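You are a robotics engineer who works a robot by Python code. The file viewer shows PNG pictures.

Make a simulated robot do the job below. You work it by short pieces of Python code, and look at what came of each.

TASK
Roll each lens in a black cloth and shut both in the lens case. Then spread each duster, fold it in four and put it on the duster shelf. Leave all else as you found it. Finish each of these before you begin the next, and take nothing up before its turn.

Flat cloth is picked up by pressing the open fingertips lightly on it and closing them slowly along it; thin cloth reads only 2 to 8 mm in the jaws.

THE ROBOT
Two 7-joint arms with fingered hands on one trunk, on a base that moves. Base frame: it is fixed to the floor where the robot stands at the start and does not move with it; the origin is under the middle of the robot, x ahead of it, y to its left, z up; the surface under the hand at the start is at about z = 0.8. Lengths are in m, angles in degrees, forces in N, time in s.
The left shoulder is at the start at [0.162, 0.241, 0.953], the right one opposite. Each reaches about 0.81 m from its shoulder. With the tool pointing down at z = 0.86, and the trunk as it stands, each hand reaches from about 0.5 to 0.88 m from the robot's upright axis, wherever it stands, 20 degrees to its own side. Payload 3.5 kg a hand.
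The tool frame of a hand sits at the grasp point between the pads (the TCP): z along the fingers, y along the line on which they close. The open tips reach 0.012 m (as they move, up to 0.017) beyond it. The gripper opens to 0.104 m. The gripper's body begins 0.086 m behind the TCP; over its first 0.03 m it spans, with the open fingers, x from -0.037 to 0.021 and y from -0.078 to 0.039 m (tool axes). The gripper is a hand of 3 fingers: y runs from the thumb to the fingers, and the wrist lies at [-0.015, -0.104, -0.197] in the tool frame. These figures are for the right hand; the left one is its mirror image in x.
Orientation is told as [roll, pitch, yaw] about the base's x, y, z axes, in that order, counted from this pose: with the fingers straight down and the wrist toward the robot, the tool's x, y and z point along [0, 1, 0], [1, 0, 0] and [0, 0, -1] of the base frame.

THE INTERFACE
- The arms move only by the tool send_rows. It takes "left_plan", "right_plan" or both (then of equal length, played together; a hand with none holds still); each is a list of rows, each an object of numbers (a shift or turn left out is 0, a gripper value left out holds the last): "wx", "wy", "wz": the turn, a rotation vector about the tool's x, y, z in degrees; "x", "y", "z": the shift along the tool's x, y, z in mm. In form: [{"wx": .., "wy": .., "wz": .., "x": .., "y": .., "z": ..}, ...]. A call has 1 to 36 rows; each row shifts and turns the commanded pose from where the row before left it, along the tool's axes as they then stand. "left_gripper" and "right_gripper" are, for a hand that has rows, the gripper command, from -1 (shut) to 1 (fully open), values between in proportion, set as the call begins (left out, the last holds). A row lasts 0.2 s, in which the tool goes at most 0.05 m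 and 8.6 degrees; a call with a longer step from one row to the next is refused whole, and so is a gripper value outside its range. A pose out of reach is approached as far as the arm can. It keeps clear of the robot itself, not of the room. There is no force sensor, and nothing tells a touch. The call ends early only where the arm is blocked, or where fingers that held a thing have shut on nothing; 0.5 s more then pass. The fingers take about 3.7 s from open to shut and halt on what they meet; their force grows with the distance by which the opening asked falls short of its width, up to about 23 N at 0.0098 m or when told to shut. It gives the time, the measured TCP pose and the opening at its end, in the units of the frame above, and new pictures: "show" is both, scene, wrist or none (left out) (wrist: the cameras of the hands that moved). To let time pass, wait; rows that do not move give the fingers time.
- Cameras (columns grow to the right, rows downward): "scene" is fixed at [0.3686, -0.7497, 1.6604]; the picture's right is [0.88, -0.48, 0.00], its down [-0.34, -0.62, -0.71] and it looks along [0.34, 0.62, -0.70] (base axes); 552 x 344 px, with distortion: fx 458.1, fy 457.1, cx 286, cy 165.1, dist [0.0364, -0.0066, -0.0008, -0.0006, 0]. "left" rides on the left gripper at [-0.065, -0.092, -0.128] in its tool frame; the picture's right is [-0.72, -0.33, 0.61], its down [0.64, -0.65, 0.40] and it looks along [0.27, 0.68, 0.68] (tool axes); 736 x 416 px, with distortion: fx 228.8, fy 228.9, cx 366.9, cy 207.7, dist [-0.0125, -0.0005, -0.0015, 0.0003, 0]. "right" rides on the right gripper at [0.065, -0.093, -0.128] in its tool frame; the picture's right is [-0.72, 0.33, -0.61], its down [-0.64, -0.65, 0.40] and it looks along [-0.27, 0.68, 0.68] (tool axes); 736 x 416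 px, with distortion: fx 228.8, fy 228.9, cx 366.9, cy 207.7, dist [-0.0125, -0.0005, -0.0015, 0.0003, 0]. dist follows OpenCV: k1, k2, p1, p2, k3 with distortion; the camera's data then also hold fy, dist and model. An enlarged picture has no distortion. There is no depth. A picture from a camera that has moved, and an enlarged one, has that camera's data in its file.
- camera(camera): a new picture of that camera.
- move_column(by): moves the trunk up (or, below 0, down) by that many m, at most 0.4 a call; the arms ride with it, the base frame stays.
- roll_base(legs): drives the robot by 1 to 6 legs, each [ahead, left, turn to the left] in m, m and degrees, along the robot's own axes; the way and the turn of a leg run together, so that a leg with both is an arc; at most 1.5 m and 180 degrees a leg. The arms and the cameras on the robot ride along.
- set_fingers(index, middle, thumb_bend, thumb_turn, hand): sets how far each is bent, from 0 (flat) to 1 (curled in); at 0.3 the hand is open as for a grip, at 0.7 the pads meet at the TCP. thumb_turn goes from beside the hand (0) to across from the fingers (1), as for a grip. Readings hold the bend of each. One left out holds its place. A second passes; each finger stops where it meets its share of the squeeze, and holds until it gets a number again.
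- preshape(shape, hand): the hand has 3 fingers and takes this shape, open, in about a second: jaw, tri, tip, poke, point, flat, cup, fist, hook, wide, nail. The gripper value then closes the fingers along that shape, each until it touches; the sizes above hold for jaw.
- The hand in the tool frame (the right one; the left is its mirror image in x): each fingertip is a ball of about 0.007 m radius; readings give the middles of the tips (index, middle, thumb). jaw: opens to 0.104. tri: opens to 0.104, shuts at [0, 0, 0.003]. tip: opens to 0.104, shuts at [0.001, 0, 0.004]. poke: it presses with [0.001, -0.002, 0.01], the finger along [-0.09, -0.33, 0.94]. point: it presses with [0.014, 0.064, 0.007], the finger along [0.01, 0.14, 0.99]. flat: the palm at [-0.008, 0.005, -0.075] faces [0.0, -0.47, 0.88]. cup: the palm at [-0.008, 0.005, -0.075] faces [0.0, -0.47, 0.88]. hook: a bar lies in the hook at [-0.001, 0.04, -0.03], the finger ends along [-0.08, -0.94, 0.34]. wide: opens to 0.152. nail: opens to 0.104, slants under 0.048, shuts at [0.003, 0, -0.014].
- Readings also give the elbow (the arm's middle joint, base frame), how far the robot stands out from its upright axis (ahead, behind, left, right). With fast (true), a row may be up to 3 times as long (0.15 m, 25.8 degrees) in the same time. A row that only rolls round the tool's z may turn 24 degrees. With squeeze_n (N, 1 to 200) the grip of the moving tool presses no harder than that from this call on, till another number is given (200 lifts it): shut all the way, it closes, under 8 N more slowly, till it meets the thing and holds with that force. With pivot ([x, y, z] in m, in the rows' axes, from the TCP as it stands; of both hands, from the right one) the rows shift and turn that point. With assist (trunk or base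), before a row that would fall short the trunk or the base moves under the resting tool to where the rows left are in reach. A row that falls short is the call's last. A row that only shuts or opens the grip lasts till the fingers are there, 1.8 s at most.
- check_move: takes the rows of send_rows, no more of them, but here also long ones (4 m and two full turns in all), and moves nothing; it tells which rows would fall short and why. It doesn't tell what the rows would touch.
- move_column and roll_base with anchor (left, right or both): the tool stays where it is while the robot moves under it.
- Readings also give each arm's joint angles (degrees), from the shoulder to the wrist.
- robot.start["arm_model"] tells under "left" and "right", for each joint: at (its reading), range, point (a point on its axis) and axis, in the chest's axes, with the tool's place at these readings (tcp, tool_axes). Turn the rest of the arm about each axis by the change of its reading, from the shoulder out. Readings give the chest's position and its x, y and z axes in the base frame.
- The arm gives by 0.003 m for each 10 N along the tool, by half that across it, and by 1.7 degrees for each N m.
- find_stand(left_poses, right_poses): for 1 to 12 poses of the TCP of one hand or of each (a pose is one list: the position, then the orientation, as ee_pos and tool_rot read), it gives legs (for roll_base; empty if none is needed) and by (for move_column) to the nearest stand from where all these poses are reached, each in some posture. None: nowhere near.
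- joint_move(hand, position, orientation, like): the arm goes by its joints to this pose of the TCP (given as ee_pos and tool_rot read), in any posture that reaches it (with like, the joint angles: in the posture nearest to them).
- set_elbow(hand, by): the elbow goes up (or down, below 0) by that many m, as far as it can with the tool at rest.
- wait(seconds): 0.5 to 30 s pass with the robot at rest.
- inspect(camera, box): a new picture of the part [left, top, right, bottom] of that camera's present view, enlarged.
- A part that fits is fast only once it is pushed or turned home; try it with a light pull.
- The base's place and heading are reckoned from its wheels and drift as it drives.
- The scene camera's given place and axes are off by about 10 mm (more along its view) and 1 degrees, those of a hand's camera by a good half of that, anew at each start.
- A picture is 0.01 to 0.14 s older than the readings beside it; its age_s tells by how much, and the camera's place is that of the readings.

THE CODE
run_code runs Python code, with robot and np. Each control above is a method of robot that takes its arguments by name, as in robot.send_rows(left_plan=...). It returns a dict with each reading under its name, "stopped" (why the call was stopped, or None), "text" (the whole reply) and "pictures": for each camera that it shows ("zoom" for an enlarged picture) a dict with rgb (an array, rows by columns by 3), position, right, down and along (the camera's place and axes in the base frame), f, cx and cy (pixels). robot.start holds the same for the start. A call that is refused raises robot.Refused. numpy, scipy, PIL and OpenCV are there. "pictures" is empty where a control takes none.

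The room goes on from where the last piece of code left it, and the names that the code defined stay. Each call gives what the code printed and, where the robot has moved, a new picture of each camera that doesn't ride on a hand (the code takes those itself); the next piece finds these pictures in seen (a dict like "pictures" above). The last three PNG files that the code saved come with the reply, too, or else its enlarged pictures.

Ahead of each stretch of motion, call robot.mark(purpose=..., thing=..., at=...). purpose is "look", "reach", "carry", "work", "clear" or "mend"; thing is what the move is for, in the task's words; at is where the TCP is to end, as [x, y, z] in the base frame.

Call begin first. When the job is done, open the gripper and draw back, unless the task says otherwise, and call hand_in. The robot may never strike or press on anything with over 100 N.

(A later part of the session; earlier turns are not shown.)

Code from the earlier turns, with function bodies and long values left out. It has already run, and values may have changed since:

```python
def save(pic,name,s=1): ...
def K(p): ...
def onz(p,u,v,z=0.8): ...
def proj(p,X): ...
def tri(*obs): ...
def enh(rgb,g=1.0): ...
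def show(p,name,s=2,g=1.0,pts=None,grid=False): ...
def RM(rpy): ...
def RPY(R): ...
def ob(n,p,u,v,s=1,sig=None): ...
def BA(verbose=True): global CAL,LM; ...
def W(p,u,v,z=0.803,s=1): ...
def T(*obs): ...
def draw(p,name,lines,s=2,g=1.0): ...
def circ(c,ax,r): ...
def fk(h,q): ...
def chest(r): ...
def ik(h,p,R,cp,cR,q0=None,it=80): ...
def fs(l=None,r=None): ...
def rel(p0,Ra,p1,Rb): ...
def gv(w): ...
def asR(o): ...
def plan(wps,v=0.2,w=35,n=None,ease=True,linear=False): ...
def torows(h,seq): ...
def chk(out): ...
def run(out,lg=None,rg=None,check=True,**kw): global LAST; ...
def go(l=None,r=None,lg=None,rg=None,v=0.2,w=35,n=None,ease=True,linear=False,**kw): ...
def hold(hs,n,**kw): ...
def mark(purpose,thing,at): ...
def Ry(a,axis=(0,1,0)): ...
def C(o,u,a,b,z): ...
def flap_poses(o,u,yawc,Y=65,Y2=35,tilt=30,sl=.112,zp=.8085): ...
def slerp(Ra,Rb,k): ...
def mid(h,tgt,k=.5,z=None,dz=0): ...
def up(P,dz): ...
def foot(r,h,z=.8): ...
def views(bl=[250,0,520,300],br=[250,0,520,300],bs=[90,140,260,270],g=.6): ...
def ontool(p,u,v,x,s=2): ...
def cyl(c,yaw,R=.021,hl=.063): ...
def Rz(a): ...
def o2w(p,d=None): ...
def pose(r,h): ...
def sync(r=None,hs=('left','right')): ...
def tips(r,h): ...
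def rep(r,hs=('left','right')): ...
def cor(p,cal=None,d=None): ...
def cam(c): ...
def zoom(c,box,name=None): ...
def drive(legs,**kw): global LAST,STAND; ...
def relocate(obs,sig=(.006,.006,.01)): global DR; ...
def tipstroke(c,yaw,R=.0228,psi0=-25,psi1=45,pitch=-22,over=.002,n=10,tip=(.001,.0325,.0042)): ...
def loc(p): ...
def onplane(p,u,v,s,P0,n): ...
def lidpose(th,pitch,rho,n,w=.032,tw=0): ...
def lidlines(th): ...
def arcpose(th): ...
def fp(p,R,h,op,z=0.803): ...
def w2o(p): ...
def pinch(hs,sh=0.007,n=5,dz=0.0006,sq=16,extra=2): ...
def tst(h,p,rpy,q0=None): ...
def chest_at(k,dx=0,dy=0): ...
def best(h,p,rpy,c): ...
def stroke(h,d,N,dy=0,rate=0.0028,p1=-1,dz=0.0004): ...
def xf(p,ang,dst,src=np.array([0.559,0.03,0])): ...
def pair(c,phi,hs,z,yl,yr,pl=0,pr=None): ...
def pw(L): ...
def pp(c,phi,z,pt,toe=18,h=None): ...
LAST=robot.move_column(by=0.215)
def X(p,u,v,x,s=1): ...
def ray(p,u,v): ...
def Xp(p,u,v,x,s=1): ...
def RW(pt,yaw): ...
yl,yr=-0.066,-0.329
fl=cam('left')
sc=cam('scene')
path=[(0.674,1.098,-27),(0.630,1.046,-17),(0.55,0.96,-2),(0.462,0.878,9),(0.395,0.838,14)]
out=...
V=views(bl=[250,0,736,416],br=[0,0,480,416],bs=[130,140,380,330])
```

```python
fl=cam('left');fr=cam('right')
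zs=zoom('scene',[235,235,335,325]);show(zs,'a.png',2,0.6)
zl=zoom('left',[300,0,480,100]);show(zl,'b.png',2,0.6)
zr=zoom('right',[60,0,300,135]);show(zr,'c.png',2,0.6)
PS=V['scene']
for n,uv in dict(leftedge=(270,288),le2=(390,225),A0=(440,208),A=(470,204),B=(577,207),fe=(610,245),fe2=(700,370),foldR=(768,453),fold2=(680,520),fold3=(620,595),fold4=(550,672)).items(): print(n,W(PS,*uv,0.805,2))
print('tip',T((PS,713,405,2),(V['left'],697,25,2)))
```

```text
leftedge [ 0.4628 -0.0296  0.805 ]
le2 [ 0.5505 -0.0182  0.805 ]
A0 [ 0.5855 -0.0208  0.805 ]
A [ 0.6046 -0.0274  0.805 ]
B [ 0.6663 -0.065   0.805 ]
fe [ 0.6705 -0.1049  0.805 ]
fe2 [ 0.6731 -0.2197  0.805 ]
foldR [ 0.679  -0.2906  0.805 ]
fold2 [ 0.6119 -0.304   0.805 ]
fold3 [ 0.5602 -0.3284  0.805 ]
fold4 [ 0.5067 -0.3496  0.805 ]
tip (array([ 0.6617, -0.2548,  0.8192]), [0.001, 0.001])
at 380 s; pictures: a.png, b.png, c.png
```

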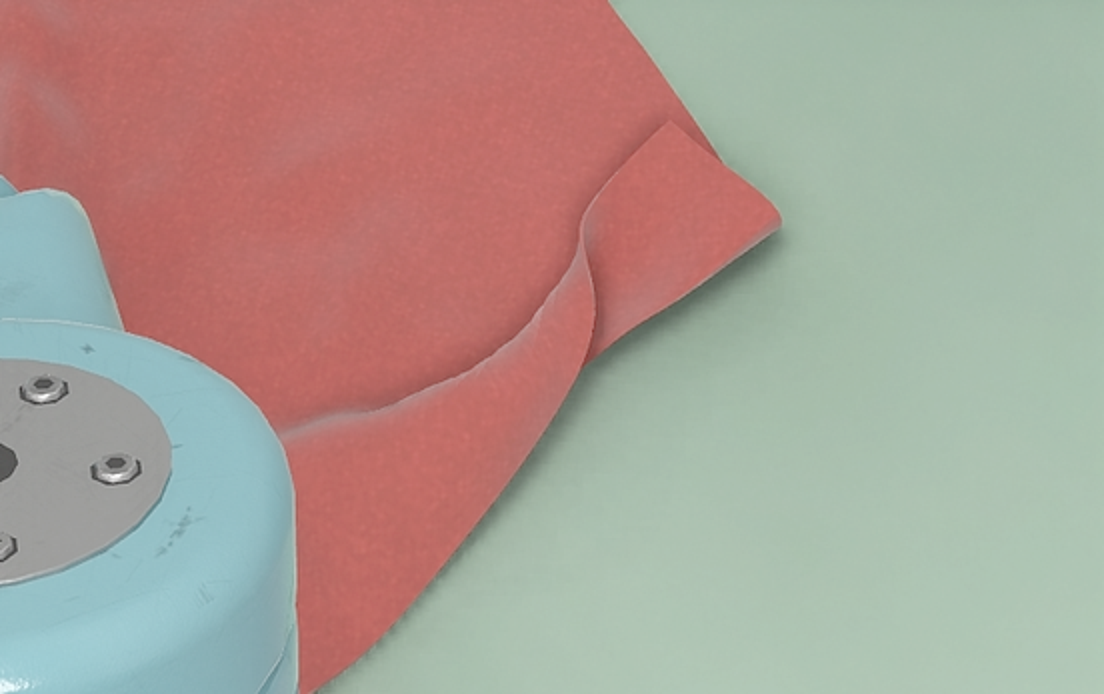

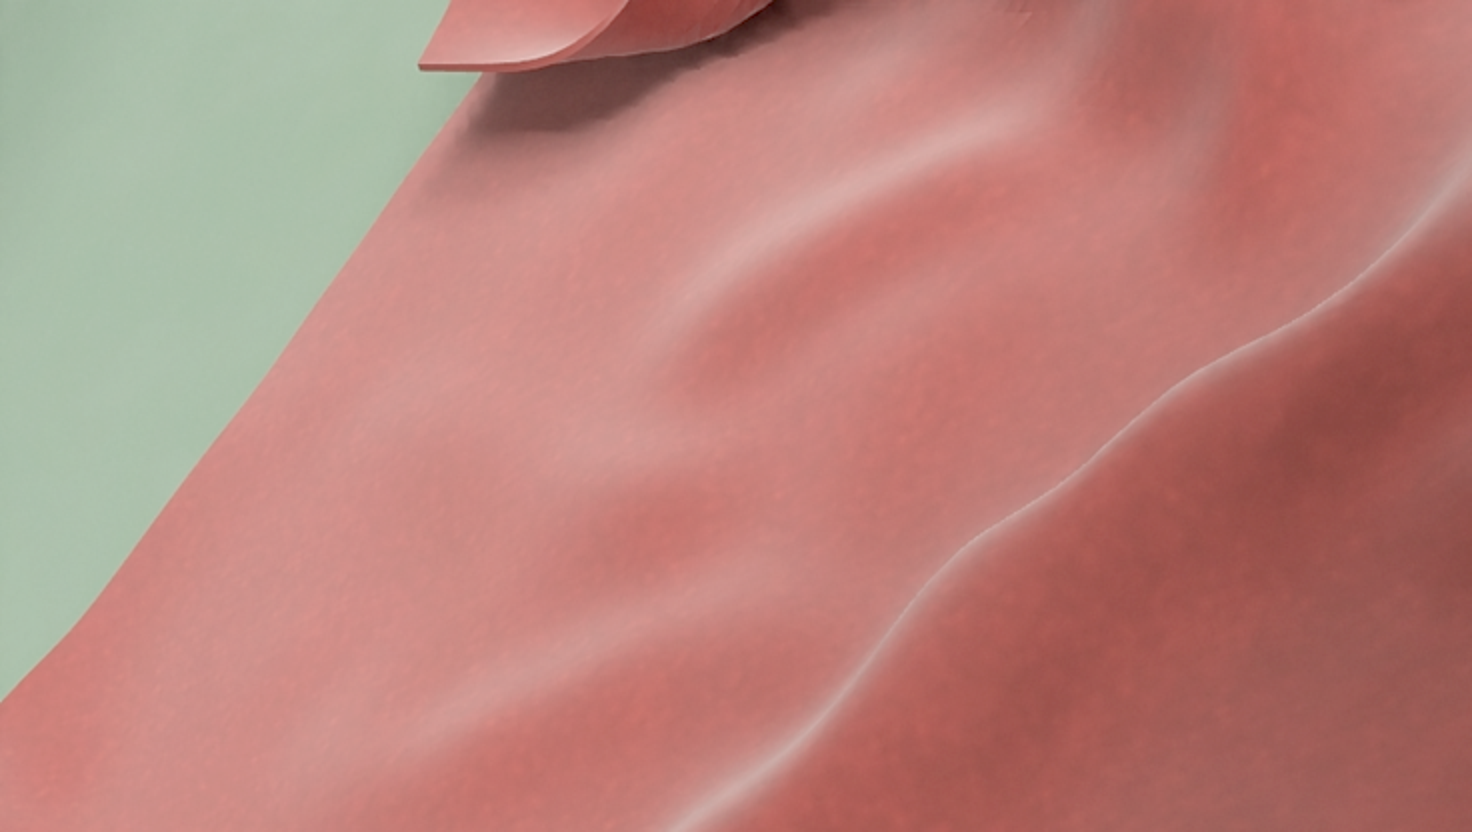

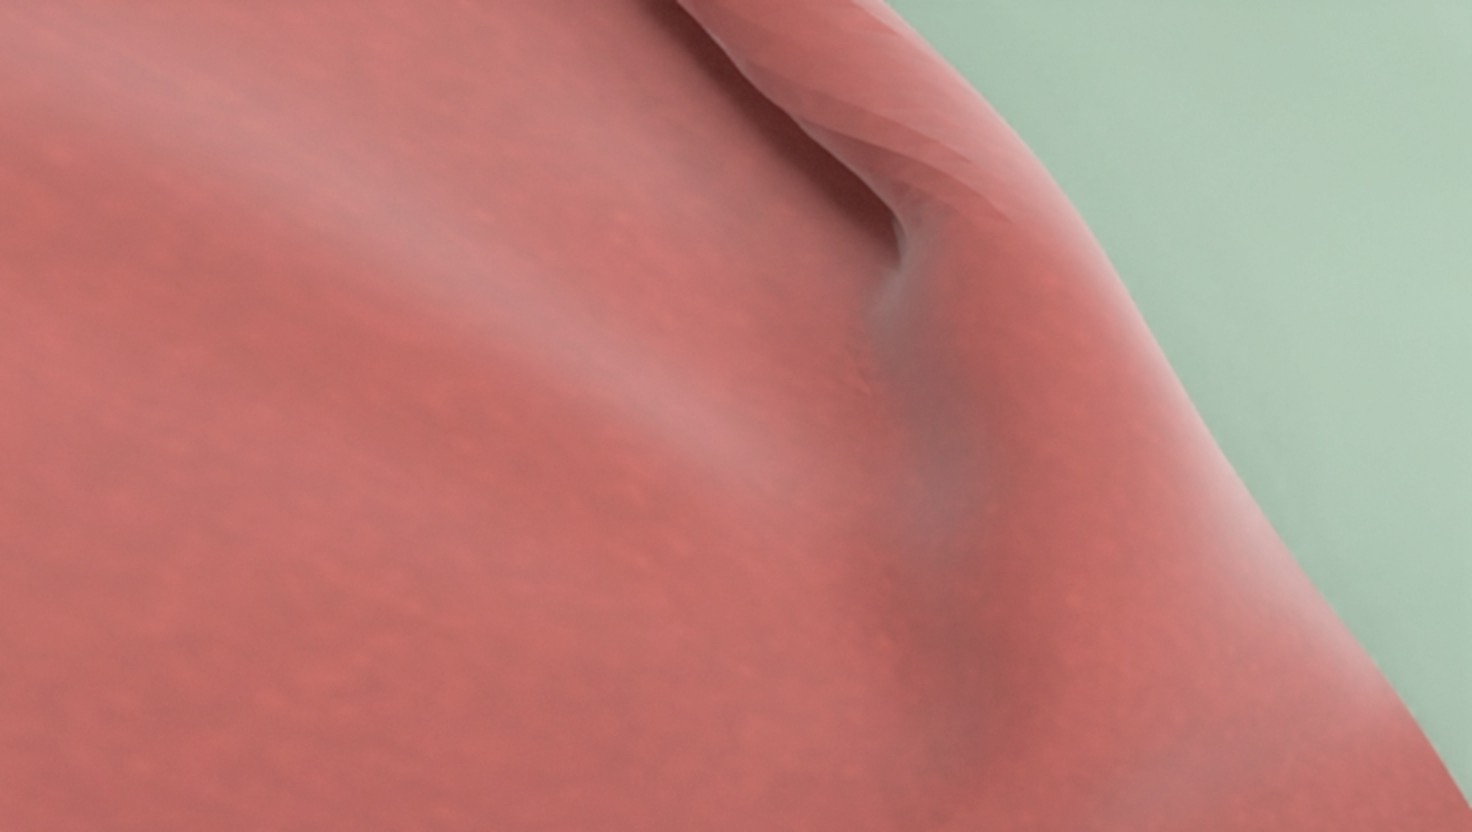

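```python
sc=cam('scene');show(sc,'a.png',3,0.6)
for uv in [(460,271),(420,298),(385,321),(355,340)]: print(uv,W(sc,*uv,0.799))
PR=V['right']
for uv in [(660,0),(740,190),(800,345)]: print('r',uv,W(PR,*uv,0.799,2))
ch=chest(LAST)
path=[(0.50,-0.10,0.97,-2),(0.62,-0.17,1.09,-18),(0.692,-0.22,1.128,-30),(0.635,-0.268,1.085,-20),(0.585,-0.27,1.035,-11),(0.50,-0.27,0.95,2),(0.42,-0.27,0.875,10),(0.355,-0.27,0.835,16)]
for h,dy,yaws in [('right',-0.261,[-85,-68]),('left',0,[-25,-10])]:
    for yaw in yaws:
        print(h,yaw,[round(float(best(h,[x,y+dy,z],RPY(RW(pt,yaw)),ch)[0]),1) for x,y,z,pt in path])
```

```text
(460, 271) [ 0.9428 -0.4525  0.799 ]
(420, 298) [ 0.8271 -0.4604  0.799 ]
(385, 321) [ 0.7347 -0.4655  0.799 ]
(355, 340) [ 0.6614 -0.4683  0.799 ]
r (660, 0) [ 0.6678 -0.4729  0.799 ]
r (740, 190) [ 0.5473 -0.4795  0.799 ]
r (800, 345) [ 0.4342 -0.4792  0.799 ]
right -85 [18.2, 18.2, 21.3, 19.3, 18.2, 17.6, 17.7, 17.6]
right -68 [20.5, 20.7, 24.5, 21.9, 20.3, 19.0, 18.5, 17.8]
left -25 [15.4, 31.1, 45.2, 41.4, 36.3, 29.7, 25.6, 23.2]
left -10 [13.0, 29.7, 44.6, 36.4, 33.7, 30.3, 26.5, 24.2]
at 380 s; pictures: a.png
```

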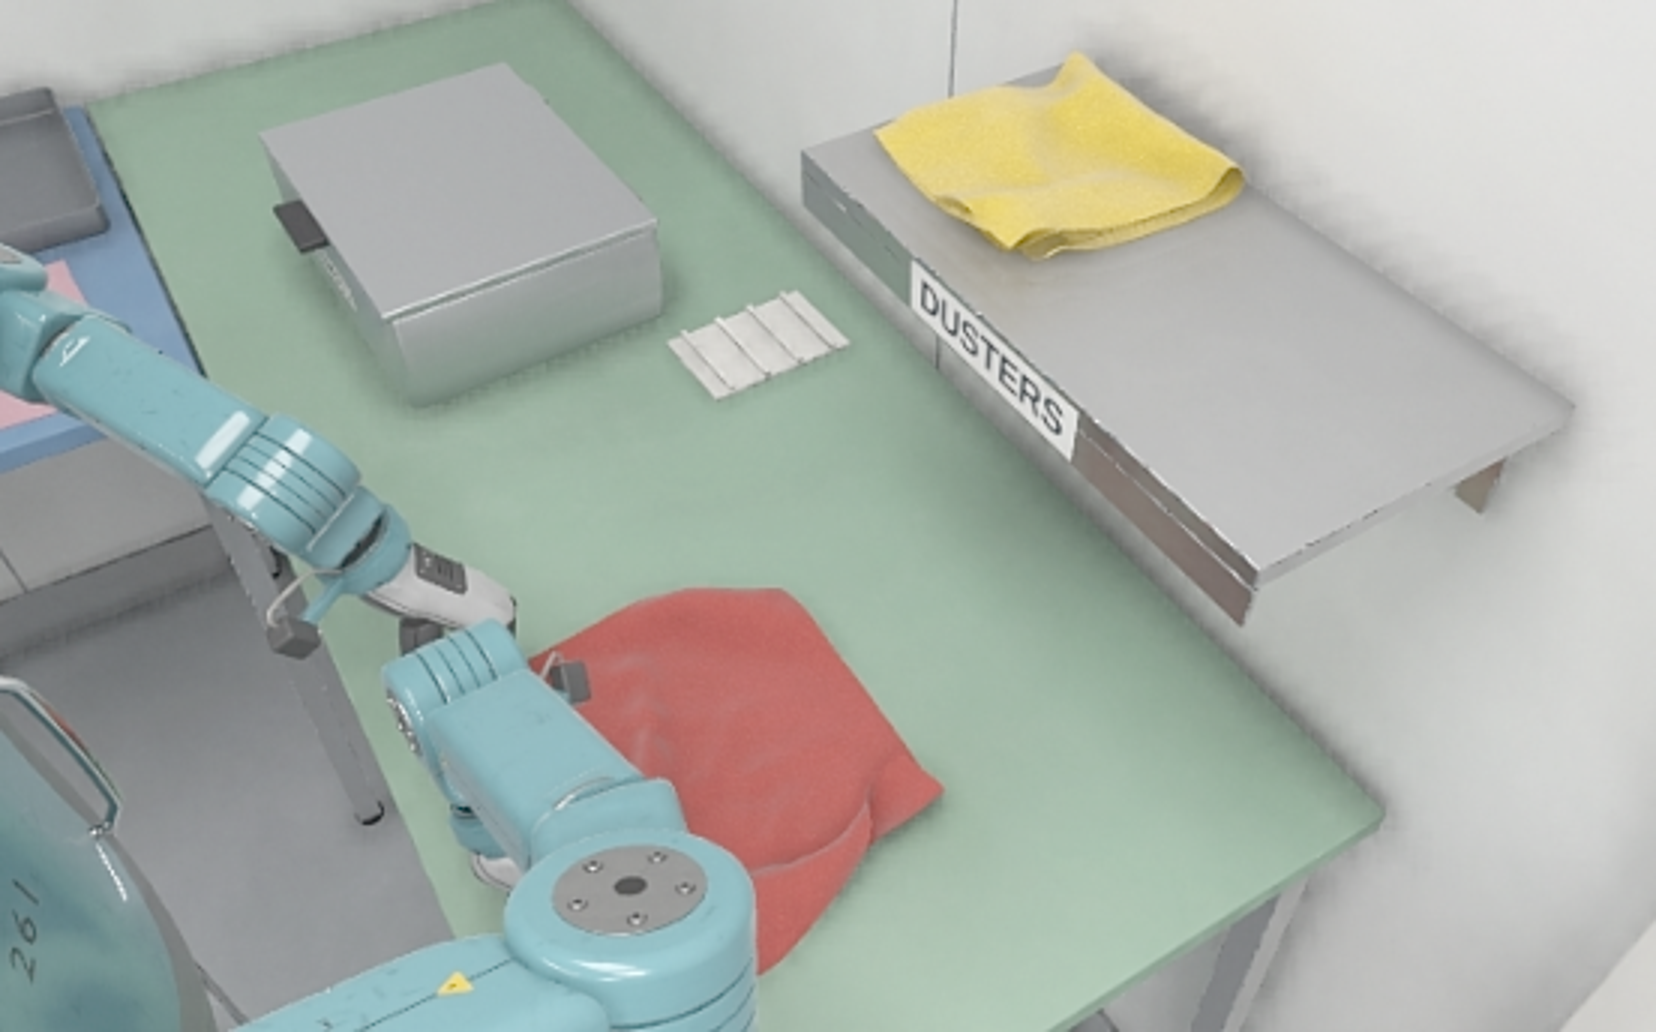

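```python
path=[(0.49,-0.095,0.955,0,-72),(0.61,-0.165,1.085,-16,-80),(0.692,-0.225,1.128,-30,-86)]
mark('mend','red duster',[0.692,-0.487,1.128])
out=plan({'left':[([x,y,z],RW(pt,-10)) for x,y,z,pt,yw in path],'right':[([x+0.002,y-0.262,z],RW(pt,yw)) for x,y,z,pt,yw in path]},v=0.16,w=30)
print(len(out['left']),chk(out))
run(out)
V=views(bl=[0,0,736,416],br=[0,0,736,416],bs=[250,130,480,344])
```

```text
17 ['every row is in reach']
left [ 0.6906 -0.226   1.1301] [  5.6 -29.6 -11.6] err [-1.4 -1.   2.1] [-0.1 -0.1 -0.1] w 0.0 tips [[-0.0071, 0.0013, 0.0041], [0.0113, 0.0022, 0.0024], [0.0029, -0.009, 0.0029]] q [69.4, 19.5, -55.9, 100.5, 12.3, -77.3, 47.8]
right [ 0.6937 -0.487   1.1299] [ 29.5  -2.3 -86.7] err [-0.3  0.   1.9] [-0.3  0.4 -0.2] w 0.0 tips [[0.0073, 0.0026, 0.0036], [-0.0114, 0.0011, 0.0034], [0.0001, -0.0097, 0.0026]] q [118.2, 16.7, -117.9, 79.6, -108.5, 93.4, -24.5]
t 384.3 stopped None chest [0.0922, -0.2828, 1.2499] base [0.057, -0.2816, -0.4]
at 385 s; pictures: scene, a.png, b.png, c.png
```

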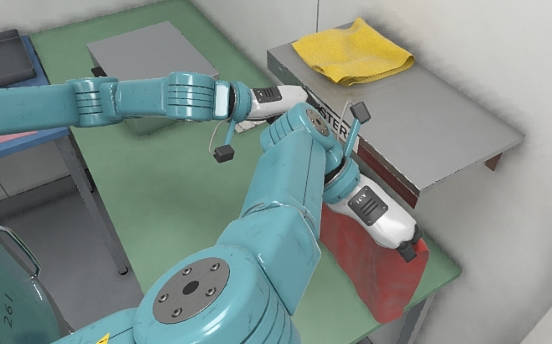

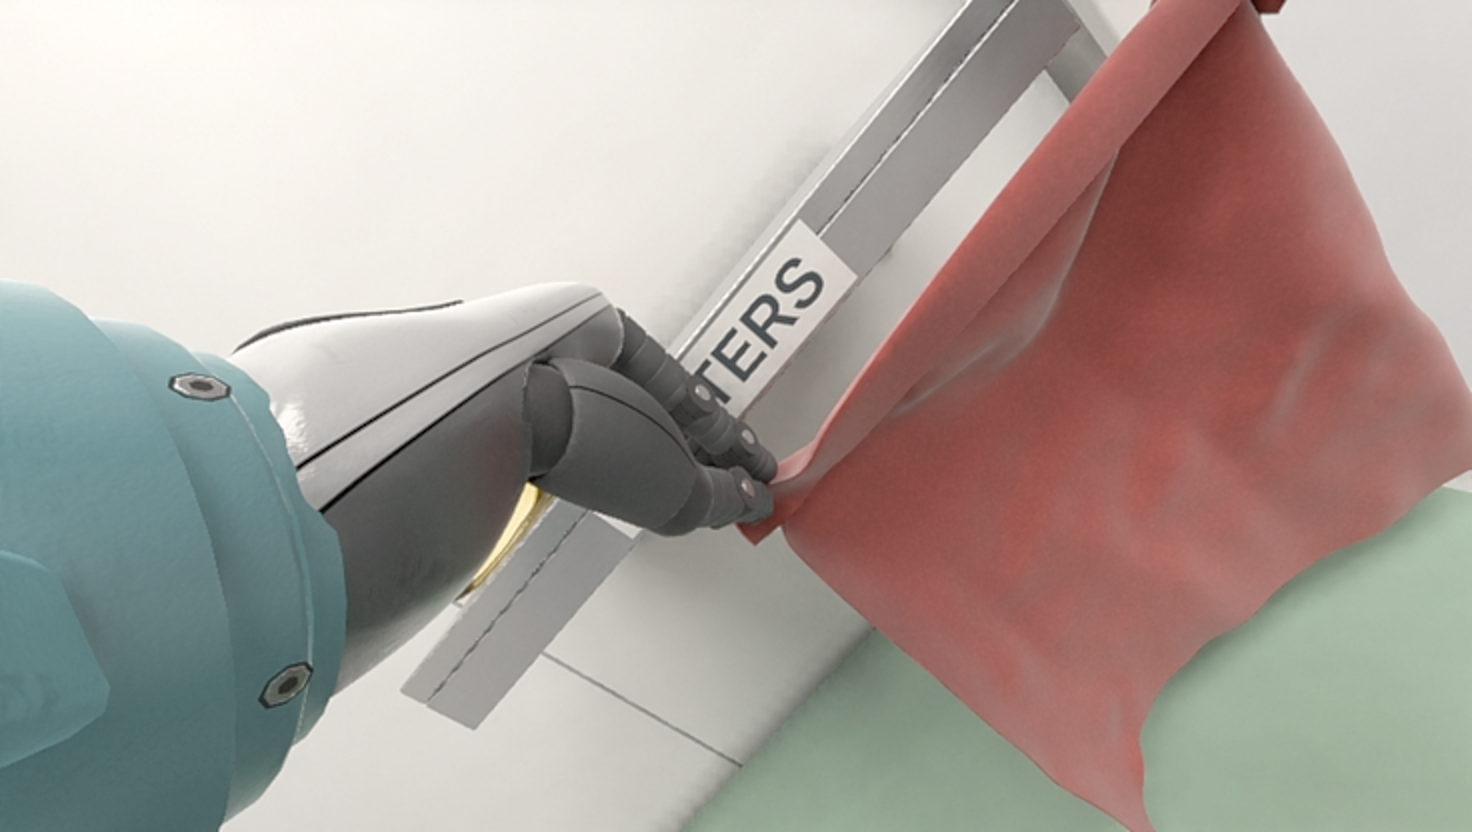

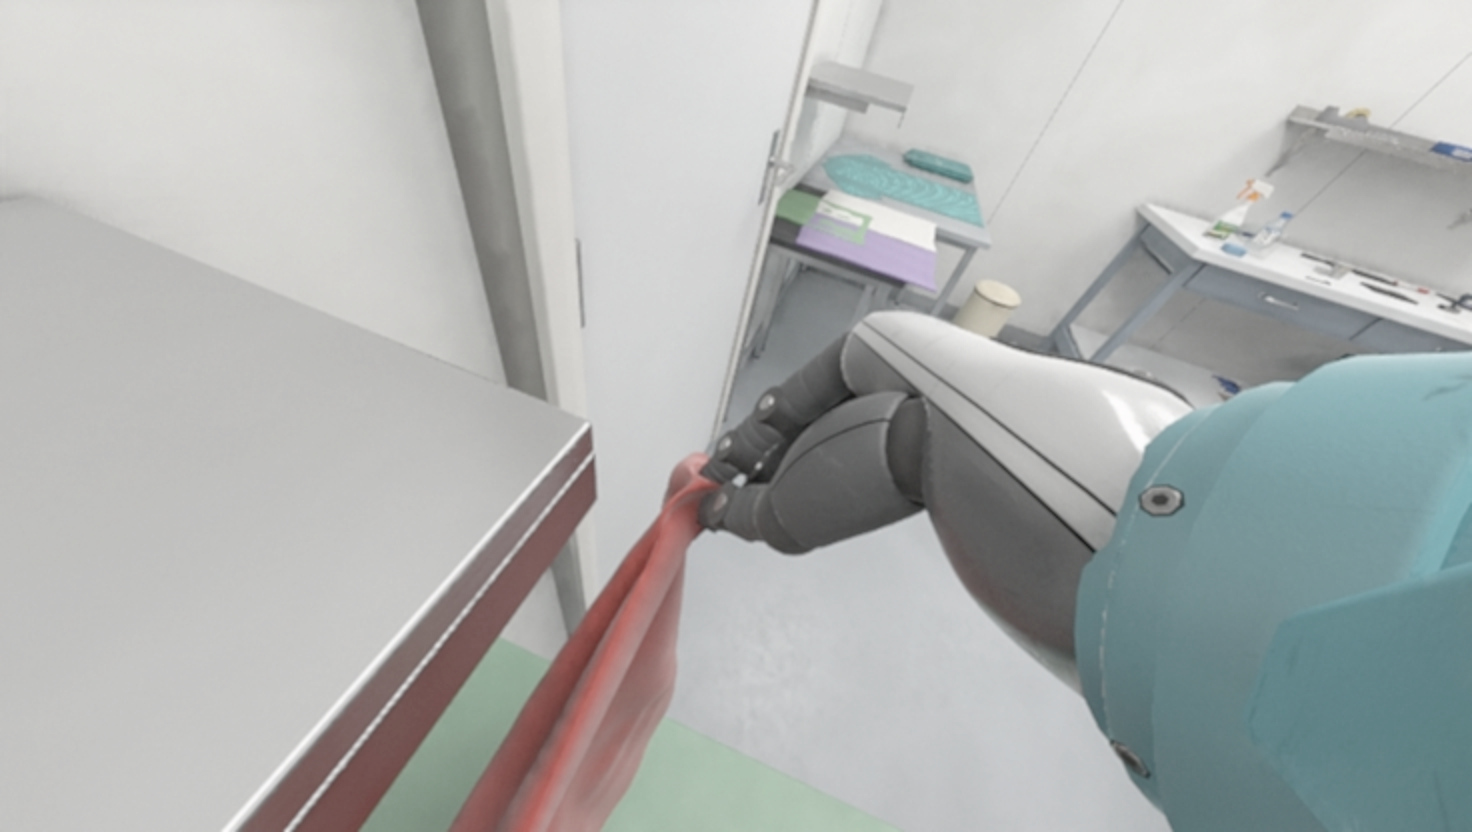

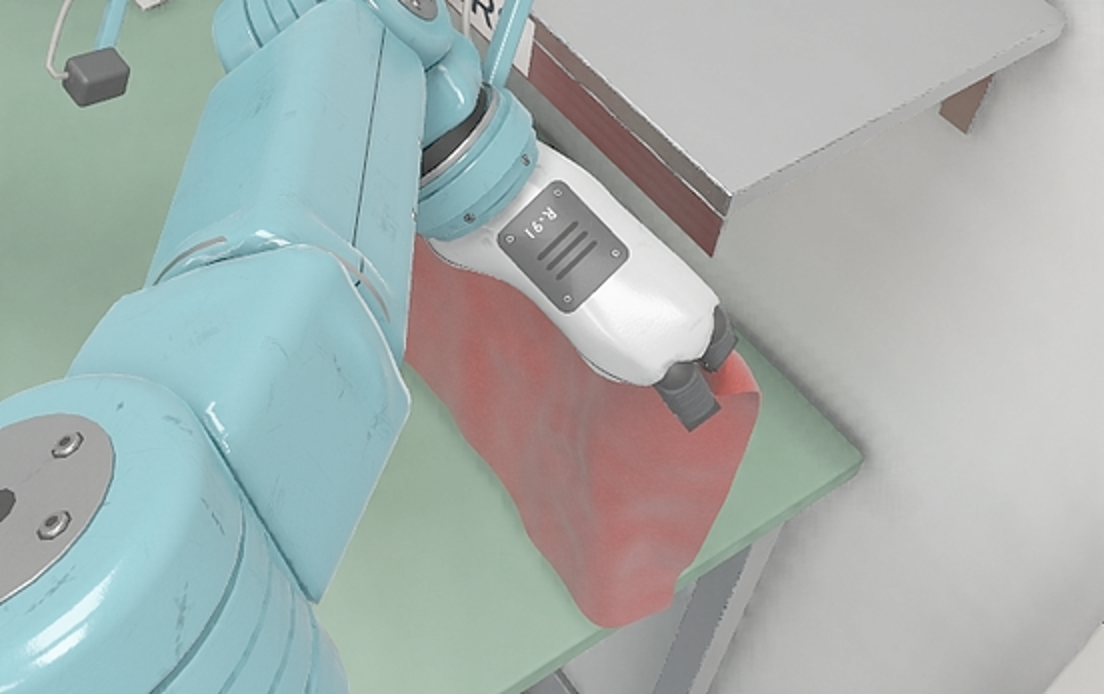

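```python
path=[(0.68,-0.236,1.113,-28,-84),(0.63,-0.274,1.094,-19,-78),(0.575,-0.279,1.042,-9,-74)]
mark('mend','red duster',[0.578,-0.537,1.042])
out=plan({'left':[([x,y,z],RW(pt,-10)) for x,y,z,pt,yw in path],'right':[([x+0.003,y-0.258,z],RW(pt,yw)) for x,y,z,pt,yw in path]},v=0.09,w=25)
print(len(out['left']),chk(out))
run(out)
V=views(bl=[0,0,736,416],br=[0,0,736,416],bs=[250,180,450,344])
```

```text
12 ['every row is in reach']
left [ 0.5744 -0.2796  1.0433] [  1.5  -8.8 -10.1] err [-0.6 -0.6  1.3] [-0.1  0.1  0. ] w 0.0 tips [[-0.008, 0.0015, 0.0039], [0.0113, 0.003, 0.0043], [0.0029, -0.009, 0.0029]] q [62.9, 12.6, -59.3, 108.6, 20.2, -97.8, 55.0]
right [ 0.5771 -0.5372  1.0445] [  8.3  -2.4 -74.6] err [-0.9 -0.2  2.5] [-0.   0.4 -0.4] w 0.0 tips [[0.0073, 0.0026, 0.0036], [-0.0114, 0.0011, 0.0034], [0.0001, -0.0097, 0.0026]] q [117.8, 31.7, -122.2, 105.6, -105.4, 94.5, -31.7]
t 388.1 stopped None chest [0.092, -0.283, 1.2508] base [0.057, -0.2816, -0.4]
at 389 s; pictures: scene, a.png, b.png, c.png
```

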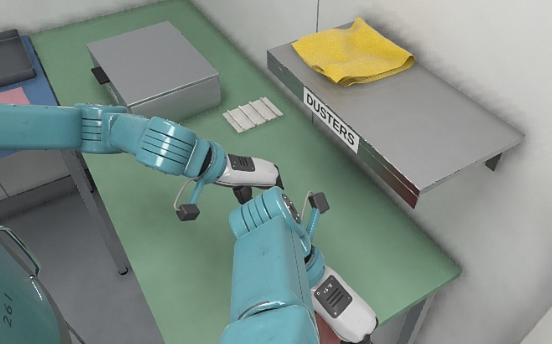

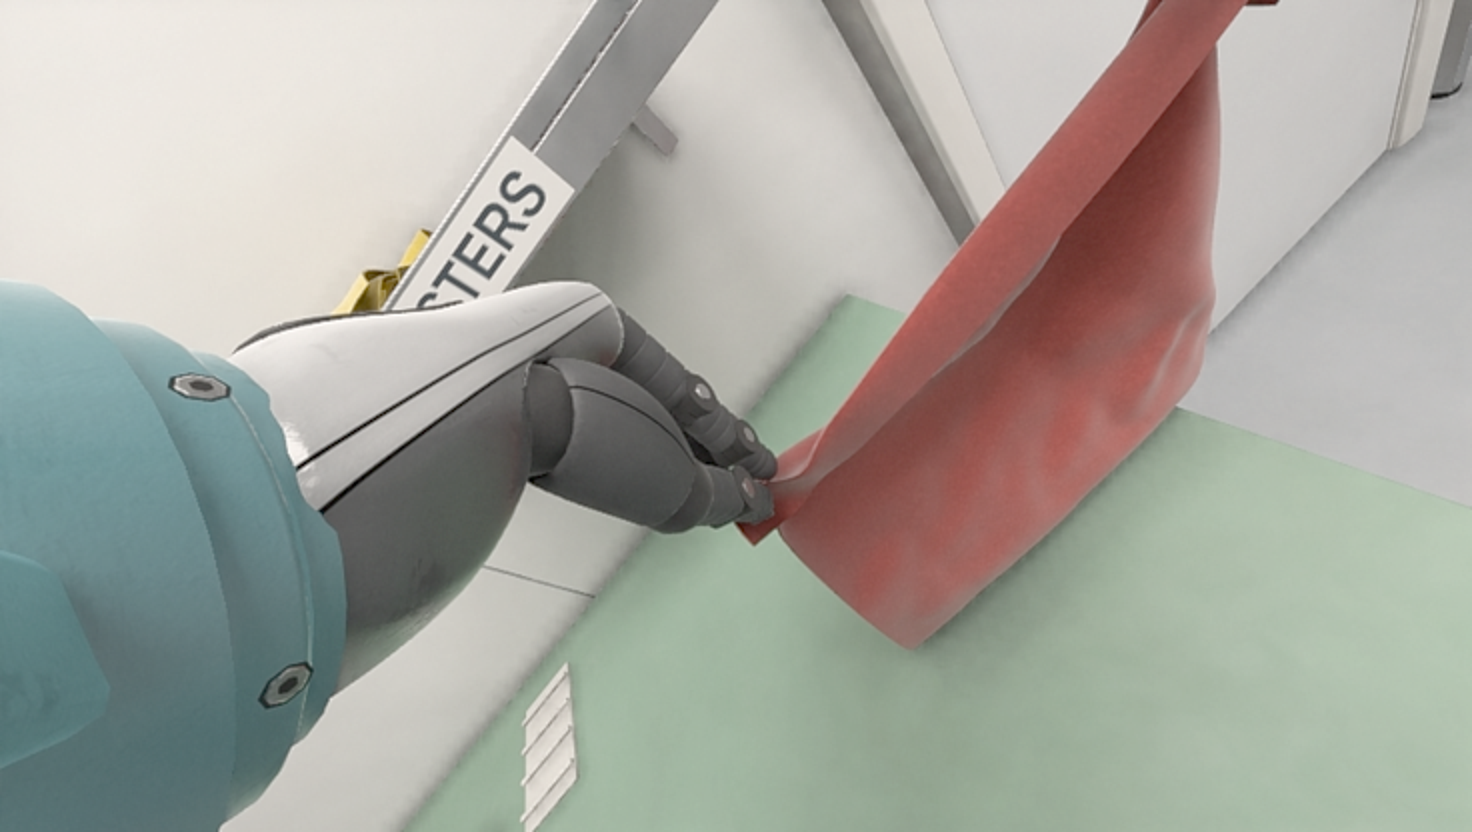

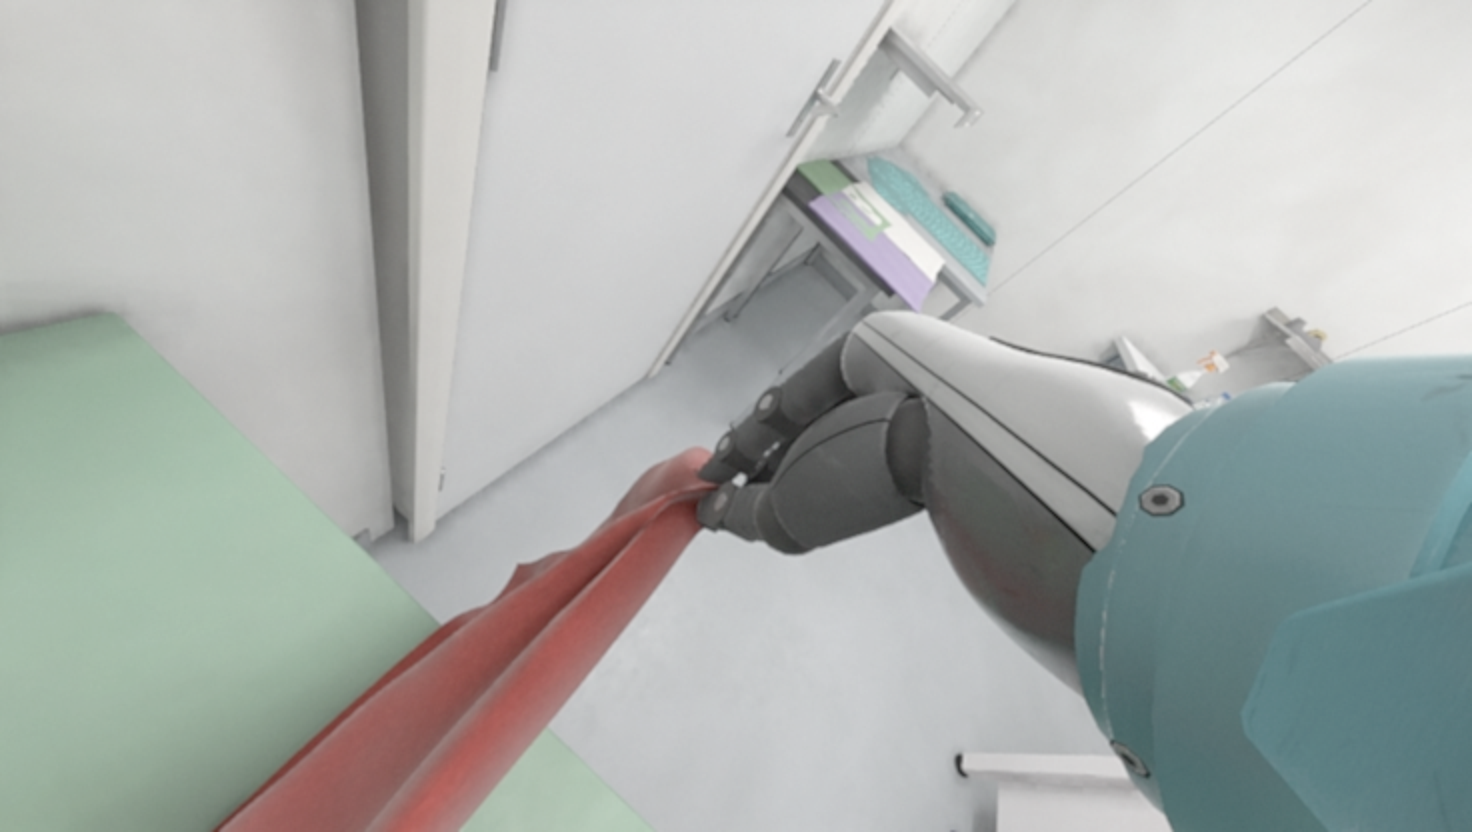

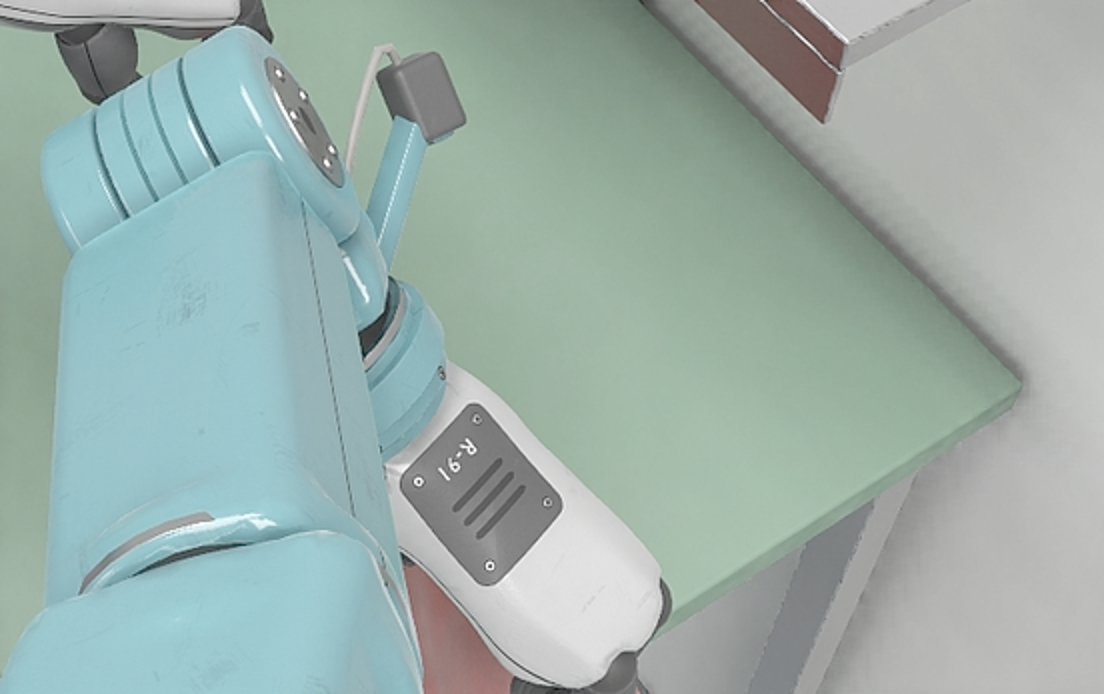

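```python
path=[(0.50,-0.279,0.96,2,-70),(0.425,-0.279,0.882,10,-68),(0.365,-0.279,0.836,15,-68)]
mark('mend','red duster',[0.372,-0.537,0.836])
out=plan({'left':[([x,y,z],RW(pt,-10)) for x,y,z,pt,yw in path],'right':[([x+0.007,y-0.258,z],RW(pt,yw)) for x,y,z,pt,yw in path]},v=0.12,w=25)
print(len(out['left']),chk(out))
run(out)
V=views(bl=[0,0,736,416],br=[0,0,736,416],bs=[190,200,420,344])
```

```text
15 ['every row is in reach']
left [ 0.365  -0.279   0.8363] [ -2.8  14.5 -10.3] err [0.  0.  0.3] [-0.2 -0.2  0.1] w 0.0 tips [[-0.008, 0.0015, 0.0039], [0.0113, 0.003, 0.0043], [0.0029, -0.009, 0.0029]] q [34.1, 18.6, -73.3, 118.8, 13.7, -96.6, 68.5]
right [ 0.3697 -0.5369  0.8391] [-14.2   5.4 -68.8] err [-2.3  0.1  3.1] [-0.2  0.2 -0.1] w 0.0 tips [[0.0073, 0.0026, 0.0036], [-0.0114, 0.0011, 0.0034], [-0.0004, -0.008, 0.0034]] q [88.6, 33.8, -128.3, 121.0, -115.9, 92.4, -19.3]
t 392.3 stopped None chest [0.0918, -0.2827, 1.2514] base [0.057, -0.2816, -0.4]
at 393 s; pictures: scene, a.png, b.png, c.png
```

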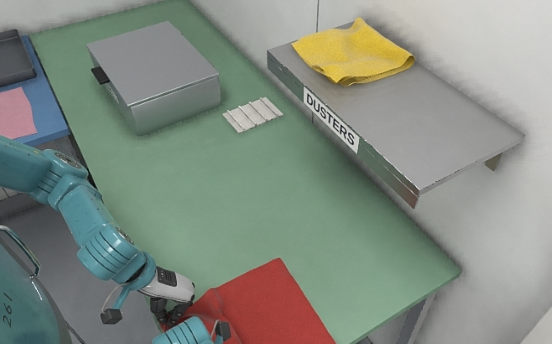

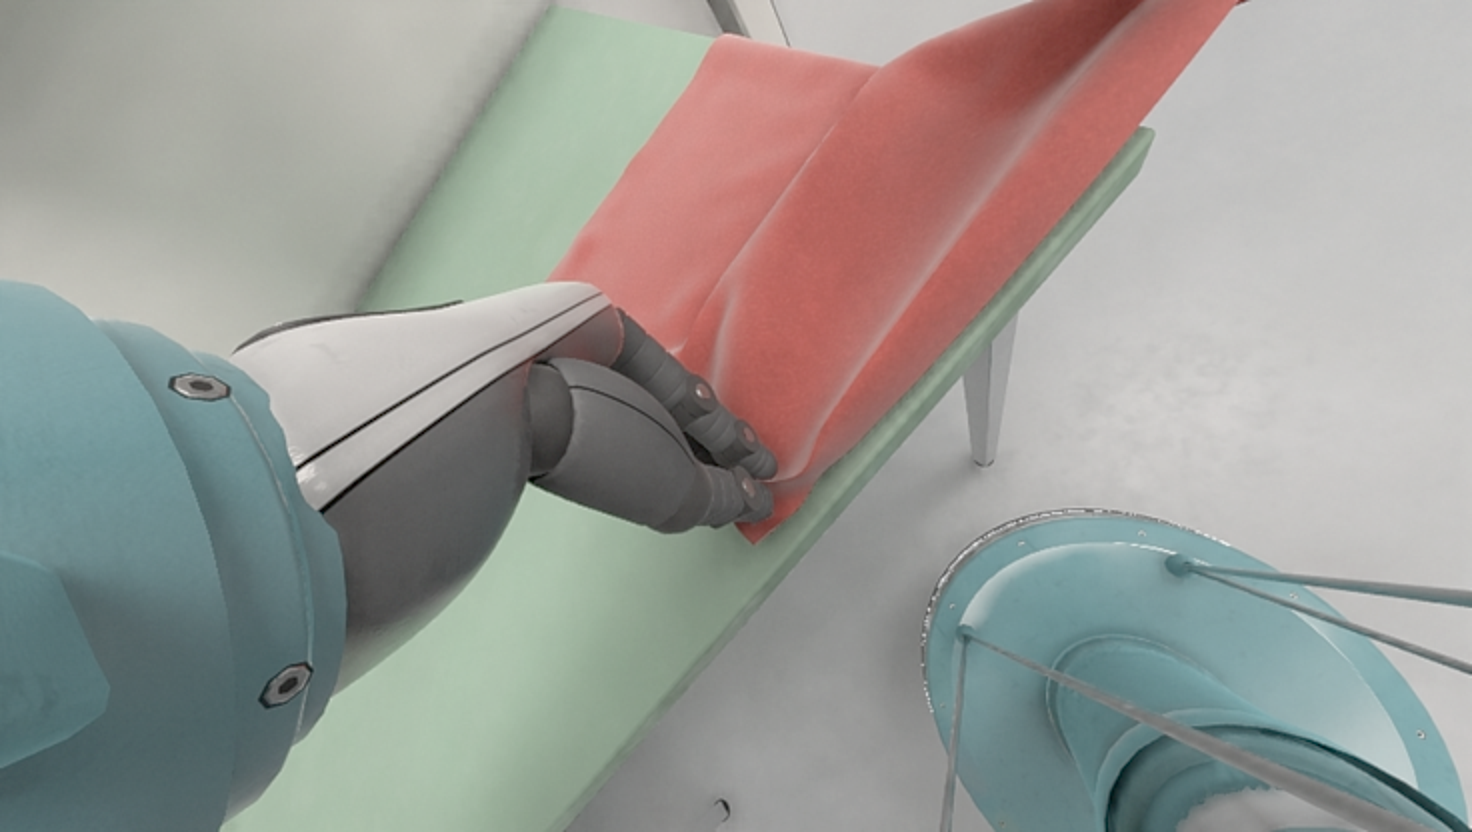

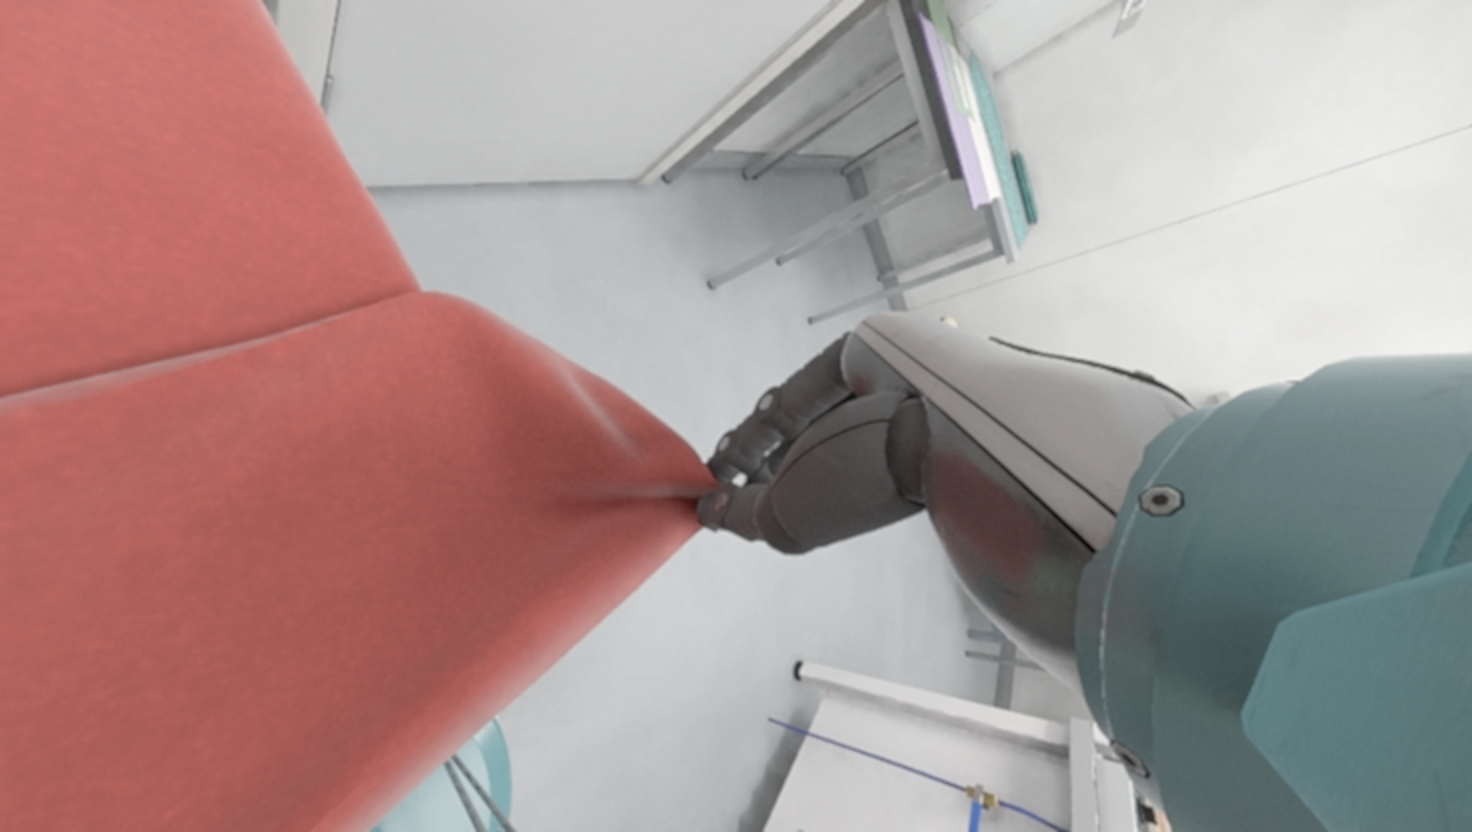

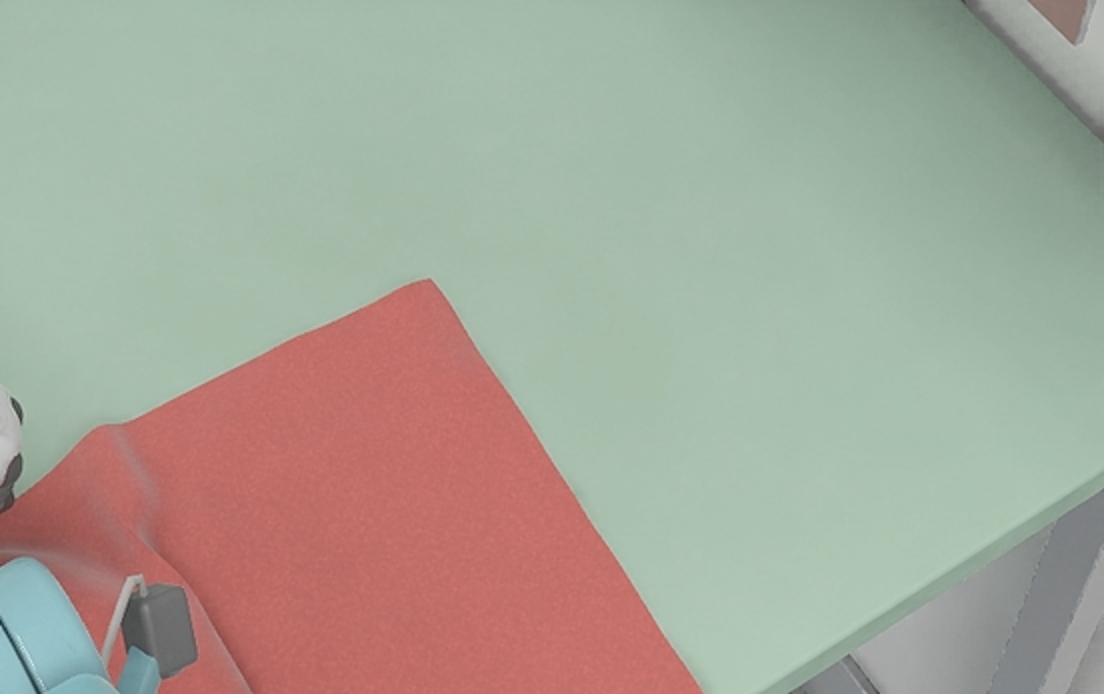

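```python
PS=V['scene'];PL=V['left'];PR=V['right']
for n,uv in dict(corner=(432,279),fe=(700,690),le=(130,422),pleatL=(105,425),pleat=(250,690)).items(): print(n,W(PS,*uv,0.804,2),W(PS,*uv,0.82,2))
print('farR',W(PL,722,35,0.802,2))
print('pleat R',T((PL,880,66,2),(PR,420,292,2)))
for uv in [(880,66),(800,170),(720,280)]: print(W(PL,*uv,0.815,2),W(PL,*uv,0.825,2))
for uv in [(420,292),(200,350),(0,400)]: print(W(PR,*uv,0.815,2),W(PR,*uv,0.825,2))
print('table corner',W(PL,1154,130,0.799,2),W(PL,800,545,0.799,2))
```

```text
corner [ 0.6217 -0.2402  0.804 ] [ 0.617  -0.2495  0.82  ]
fe [ 0.6242 -0.4582  0.804 ] [ 0.6195 -0.4634  0.82  ]
le [ 0.4734 -0.2402  0.804 ] [ 0.4715 -0.2495  0.82  ]
pleatL [ 0.4634 -0.2363  0.804 ] [ 0.4617 -0.2457  0.82  ]
pleat [ 0.4691 -0.3721  0.804 ] [ 0.4672 -0.3789  0.82  ]
farR [ 0.6274 -0.4701  0.802 ]
pleat R (array([ 0.4787, -0.4751,  0.8079]), [0.0026, 0.0026])
[ 0.4725 -0.4667  0.815 ] [ 0.4622 -0.4585  0.825 ]
[ 0.4701 -0.4044  0.815 ] [ 0.46   -0.3997  0.825 ]
[ 0.4647 -0.3347  0.815 ] [ 0.4549 -0.334   0.825 ]
[ 0.4753 -0.4748  0.815 ] [ 0.4722 -0.4712  0.825 ]
[ 0.4698 -0.4274  0.815 ] [ 0.4671 -0.4269  0.825 ]
[ 0.4673 -0.4016  0.815 ] [ 0.4648 -0.4028  0.825 ]
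table corner [ 0.3531 -0.4831  0.799 ] [ 0.3404 -0.2677  0.799 ]
at 393 s; pictures: none, as the robot has not moved
```

```python
path=[(0.352,-0.277,0.878,15,-68),(0.336,-0.275,0.868,16,-68),(0.326,-0.273,0.828,18,-68)]
mark('mend','red duster',[0.335,-0.531,0.828])
out=plan({'left':[([x,y,z],RW(pt,-10)) for x,y,z,pt,yw in path],'right':[([x+0.009,y-0.258,z],RW(pt,yw)) for x,y,z,pt,yw in path]},v=0.08,w=25)
print(len(out['left']),chk(out))
run(out)
V=views(bl=[0,0,736,416],br=[0,0,736,416],bs=[170,200,400,344])
```

```text
9 ['every row is in reach']
left [ 0.3267 -0.2726  0.8283] [ -3.3  17.3 -10.5] err [0.7 0.4 0.3] [-0.1 -0.4  0.1] w 0.0 tips [[-0.008, 0.0015, 0.0039], [0.0113, 0.003, 0.0043], [0.0029, -0.009, 0.0029]] q [30.8, 20.2, -75.3, 122.9, 12.9, -98.4, 70.9]
right [ 0.3328 -0.531   0.8316] [-16.7   6.6 -69. ] err [-2.2  0.   3.6] [-0.  -0.1  0. ] w 0.0 tips [[0.0073, 0.0026, 0.0036], [-0.0114, 0.0011, 0.0034], [-0.0004, -0.008, 0.0034]] q [85.6, 33.2, -128.6, 124.5, -115.8, 93.6, -15.6]
t 395.5 stopped None chest [0.0921, -0.2829, 1.2502] base [0.057, -0.2816, -0.4]
at 396 s; pictures: scene, a.png, b.png, c.png
```

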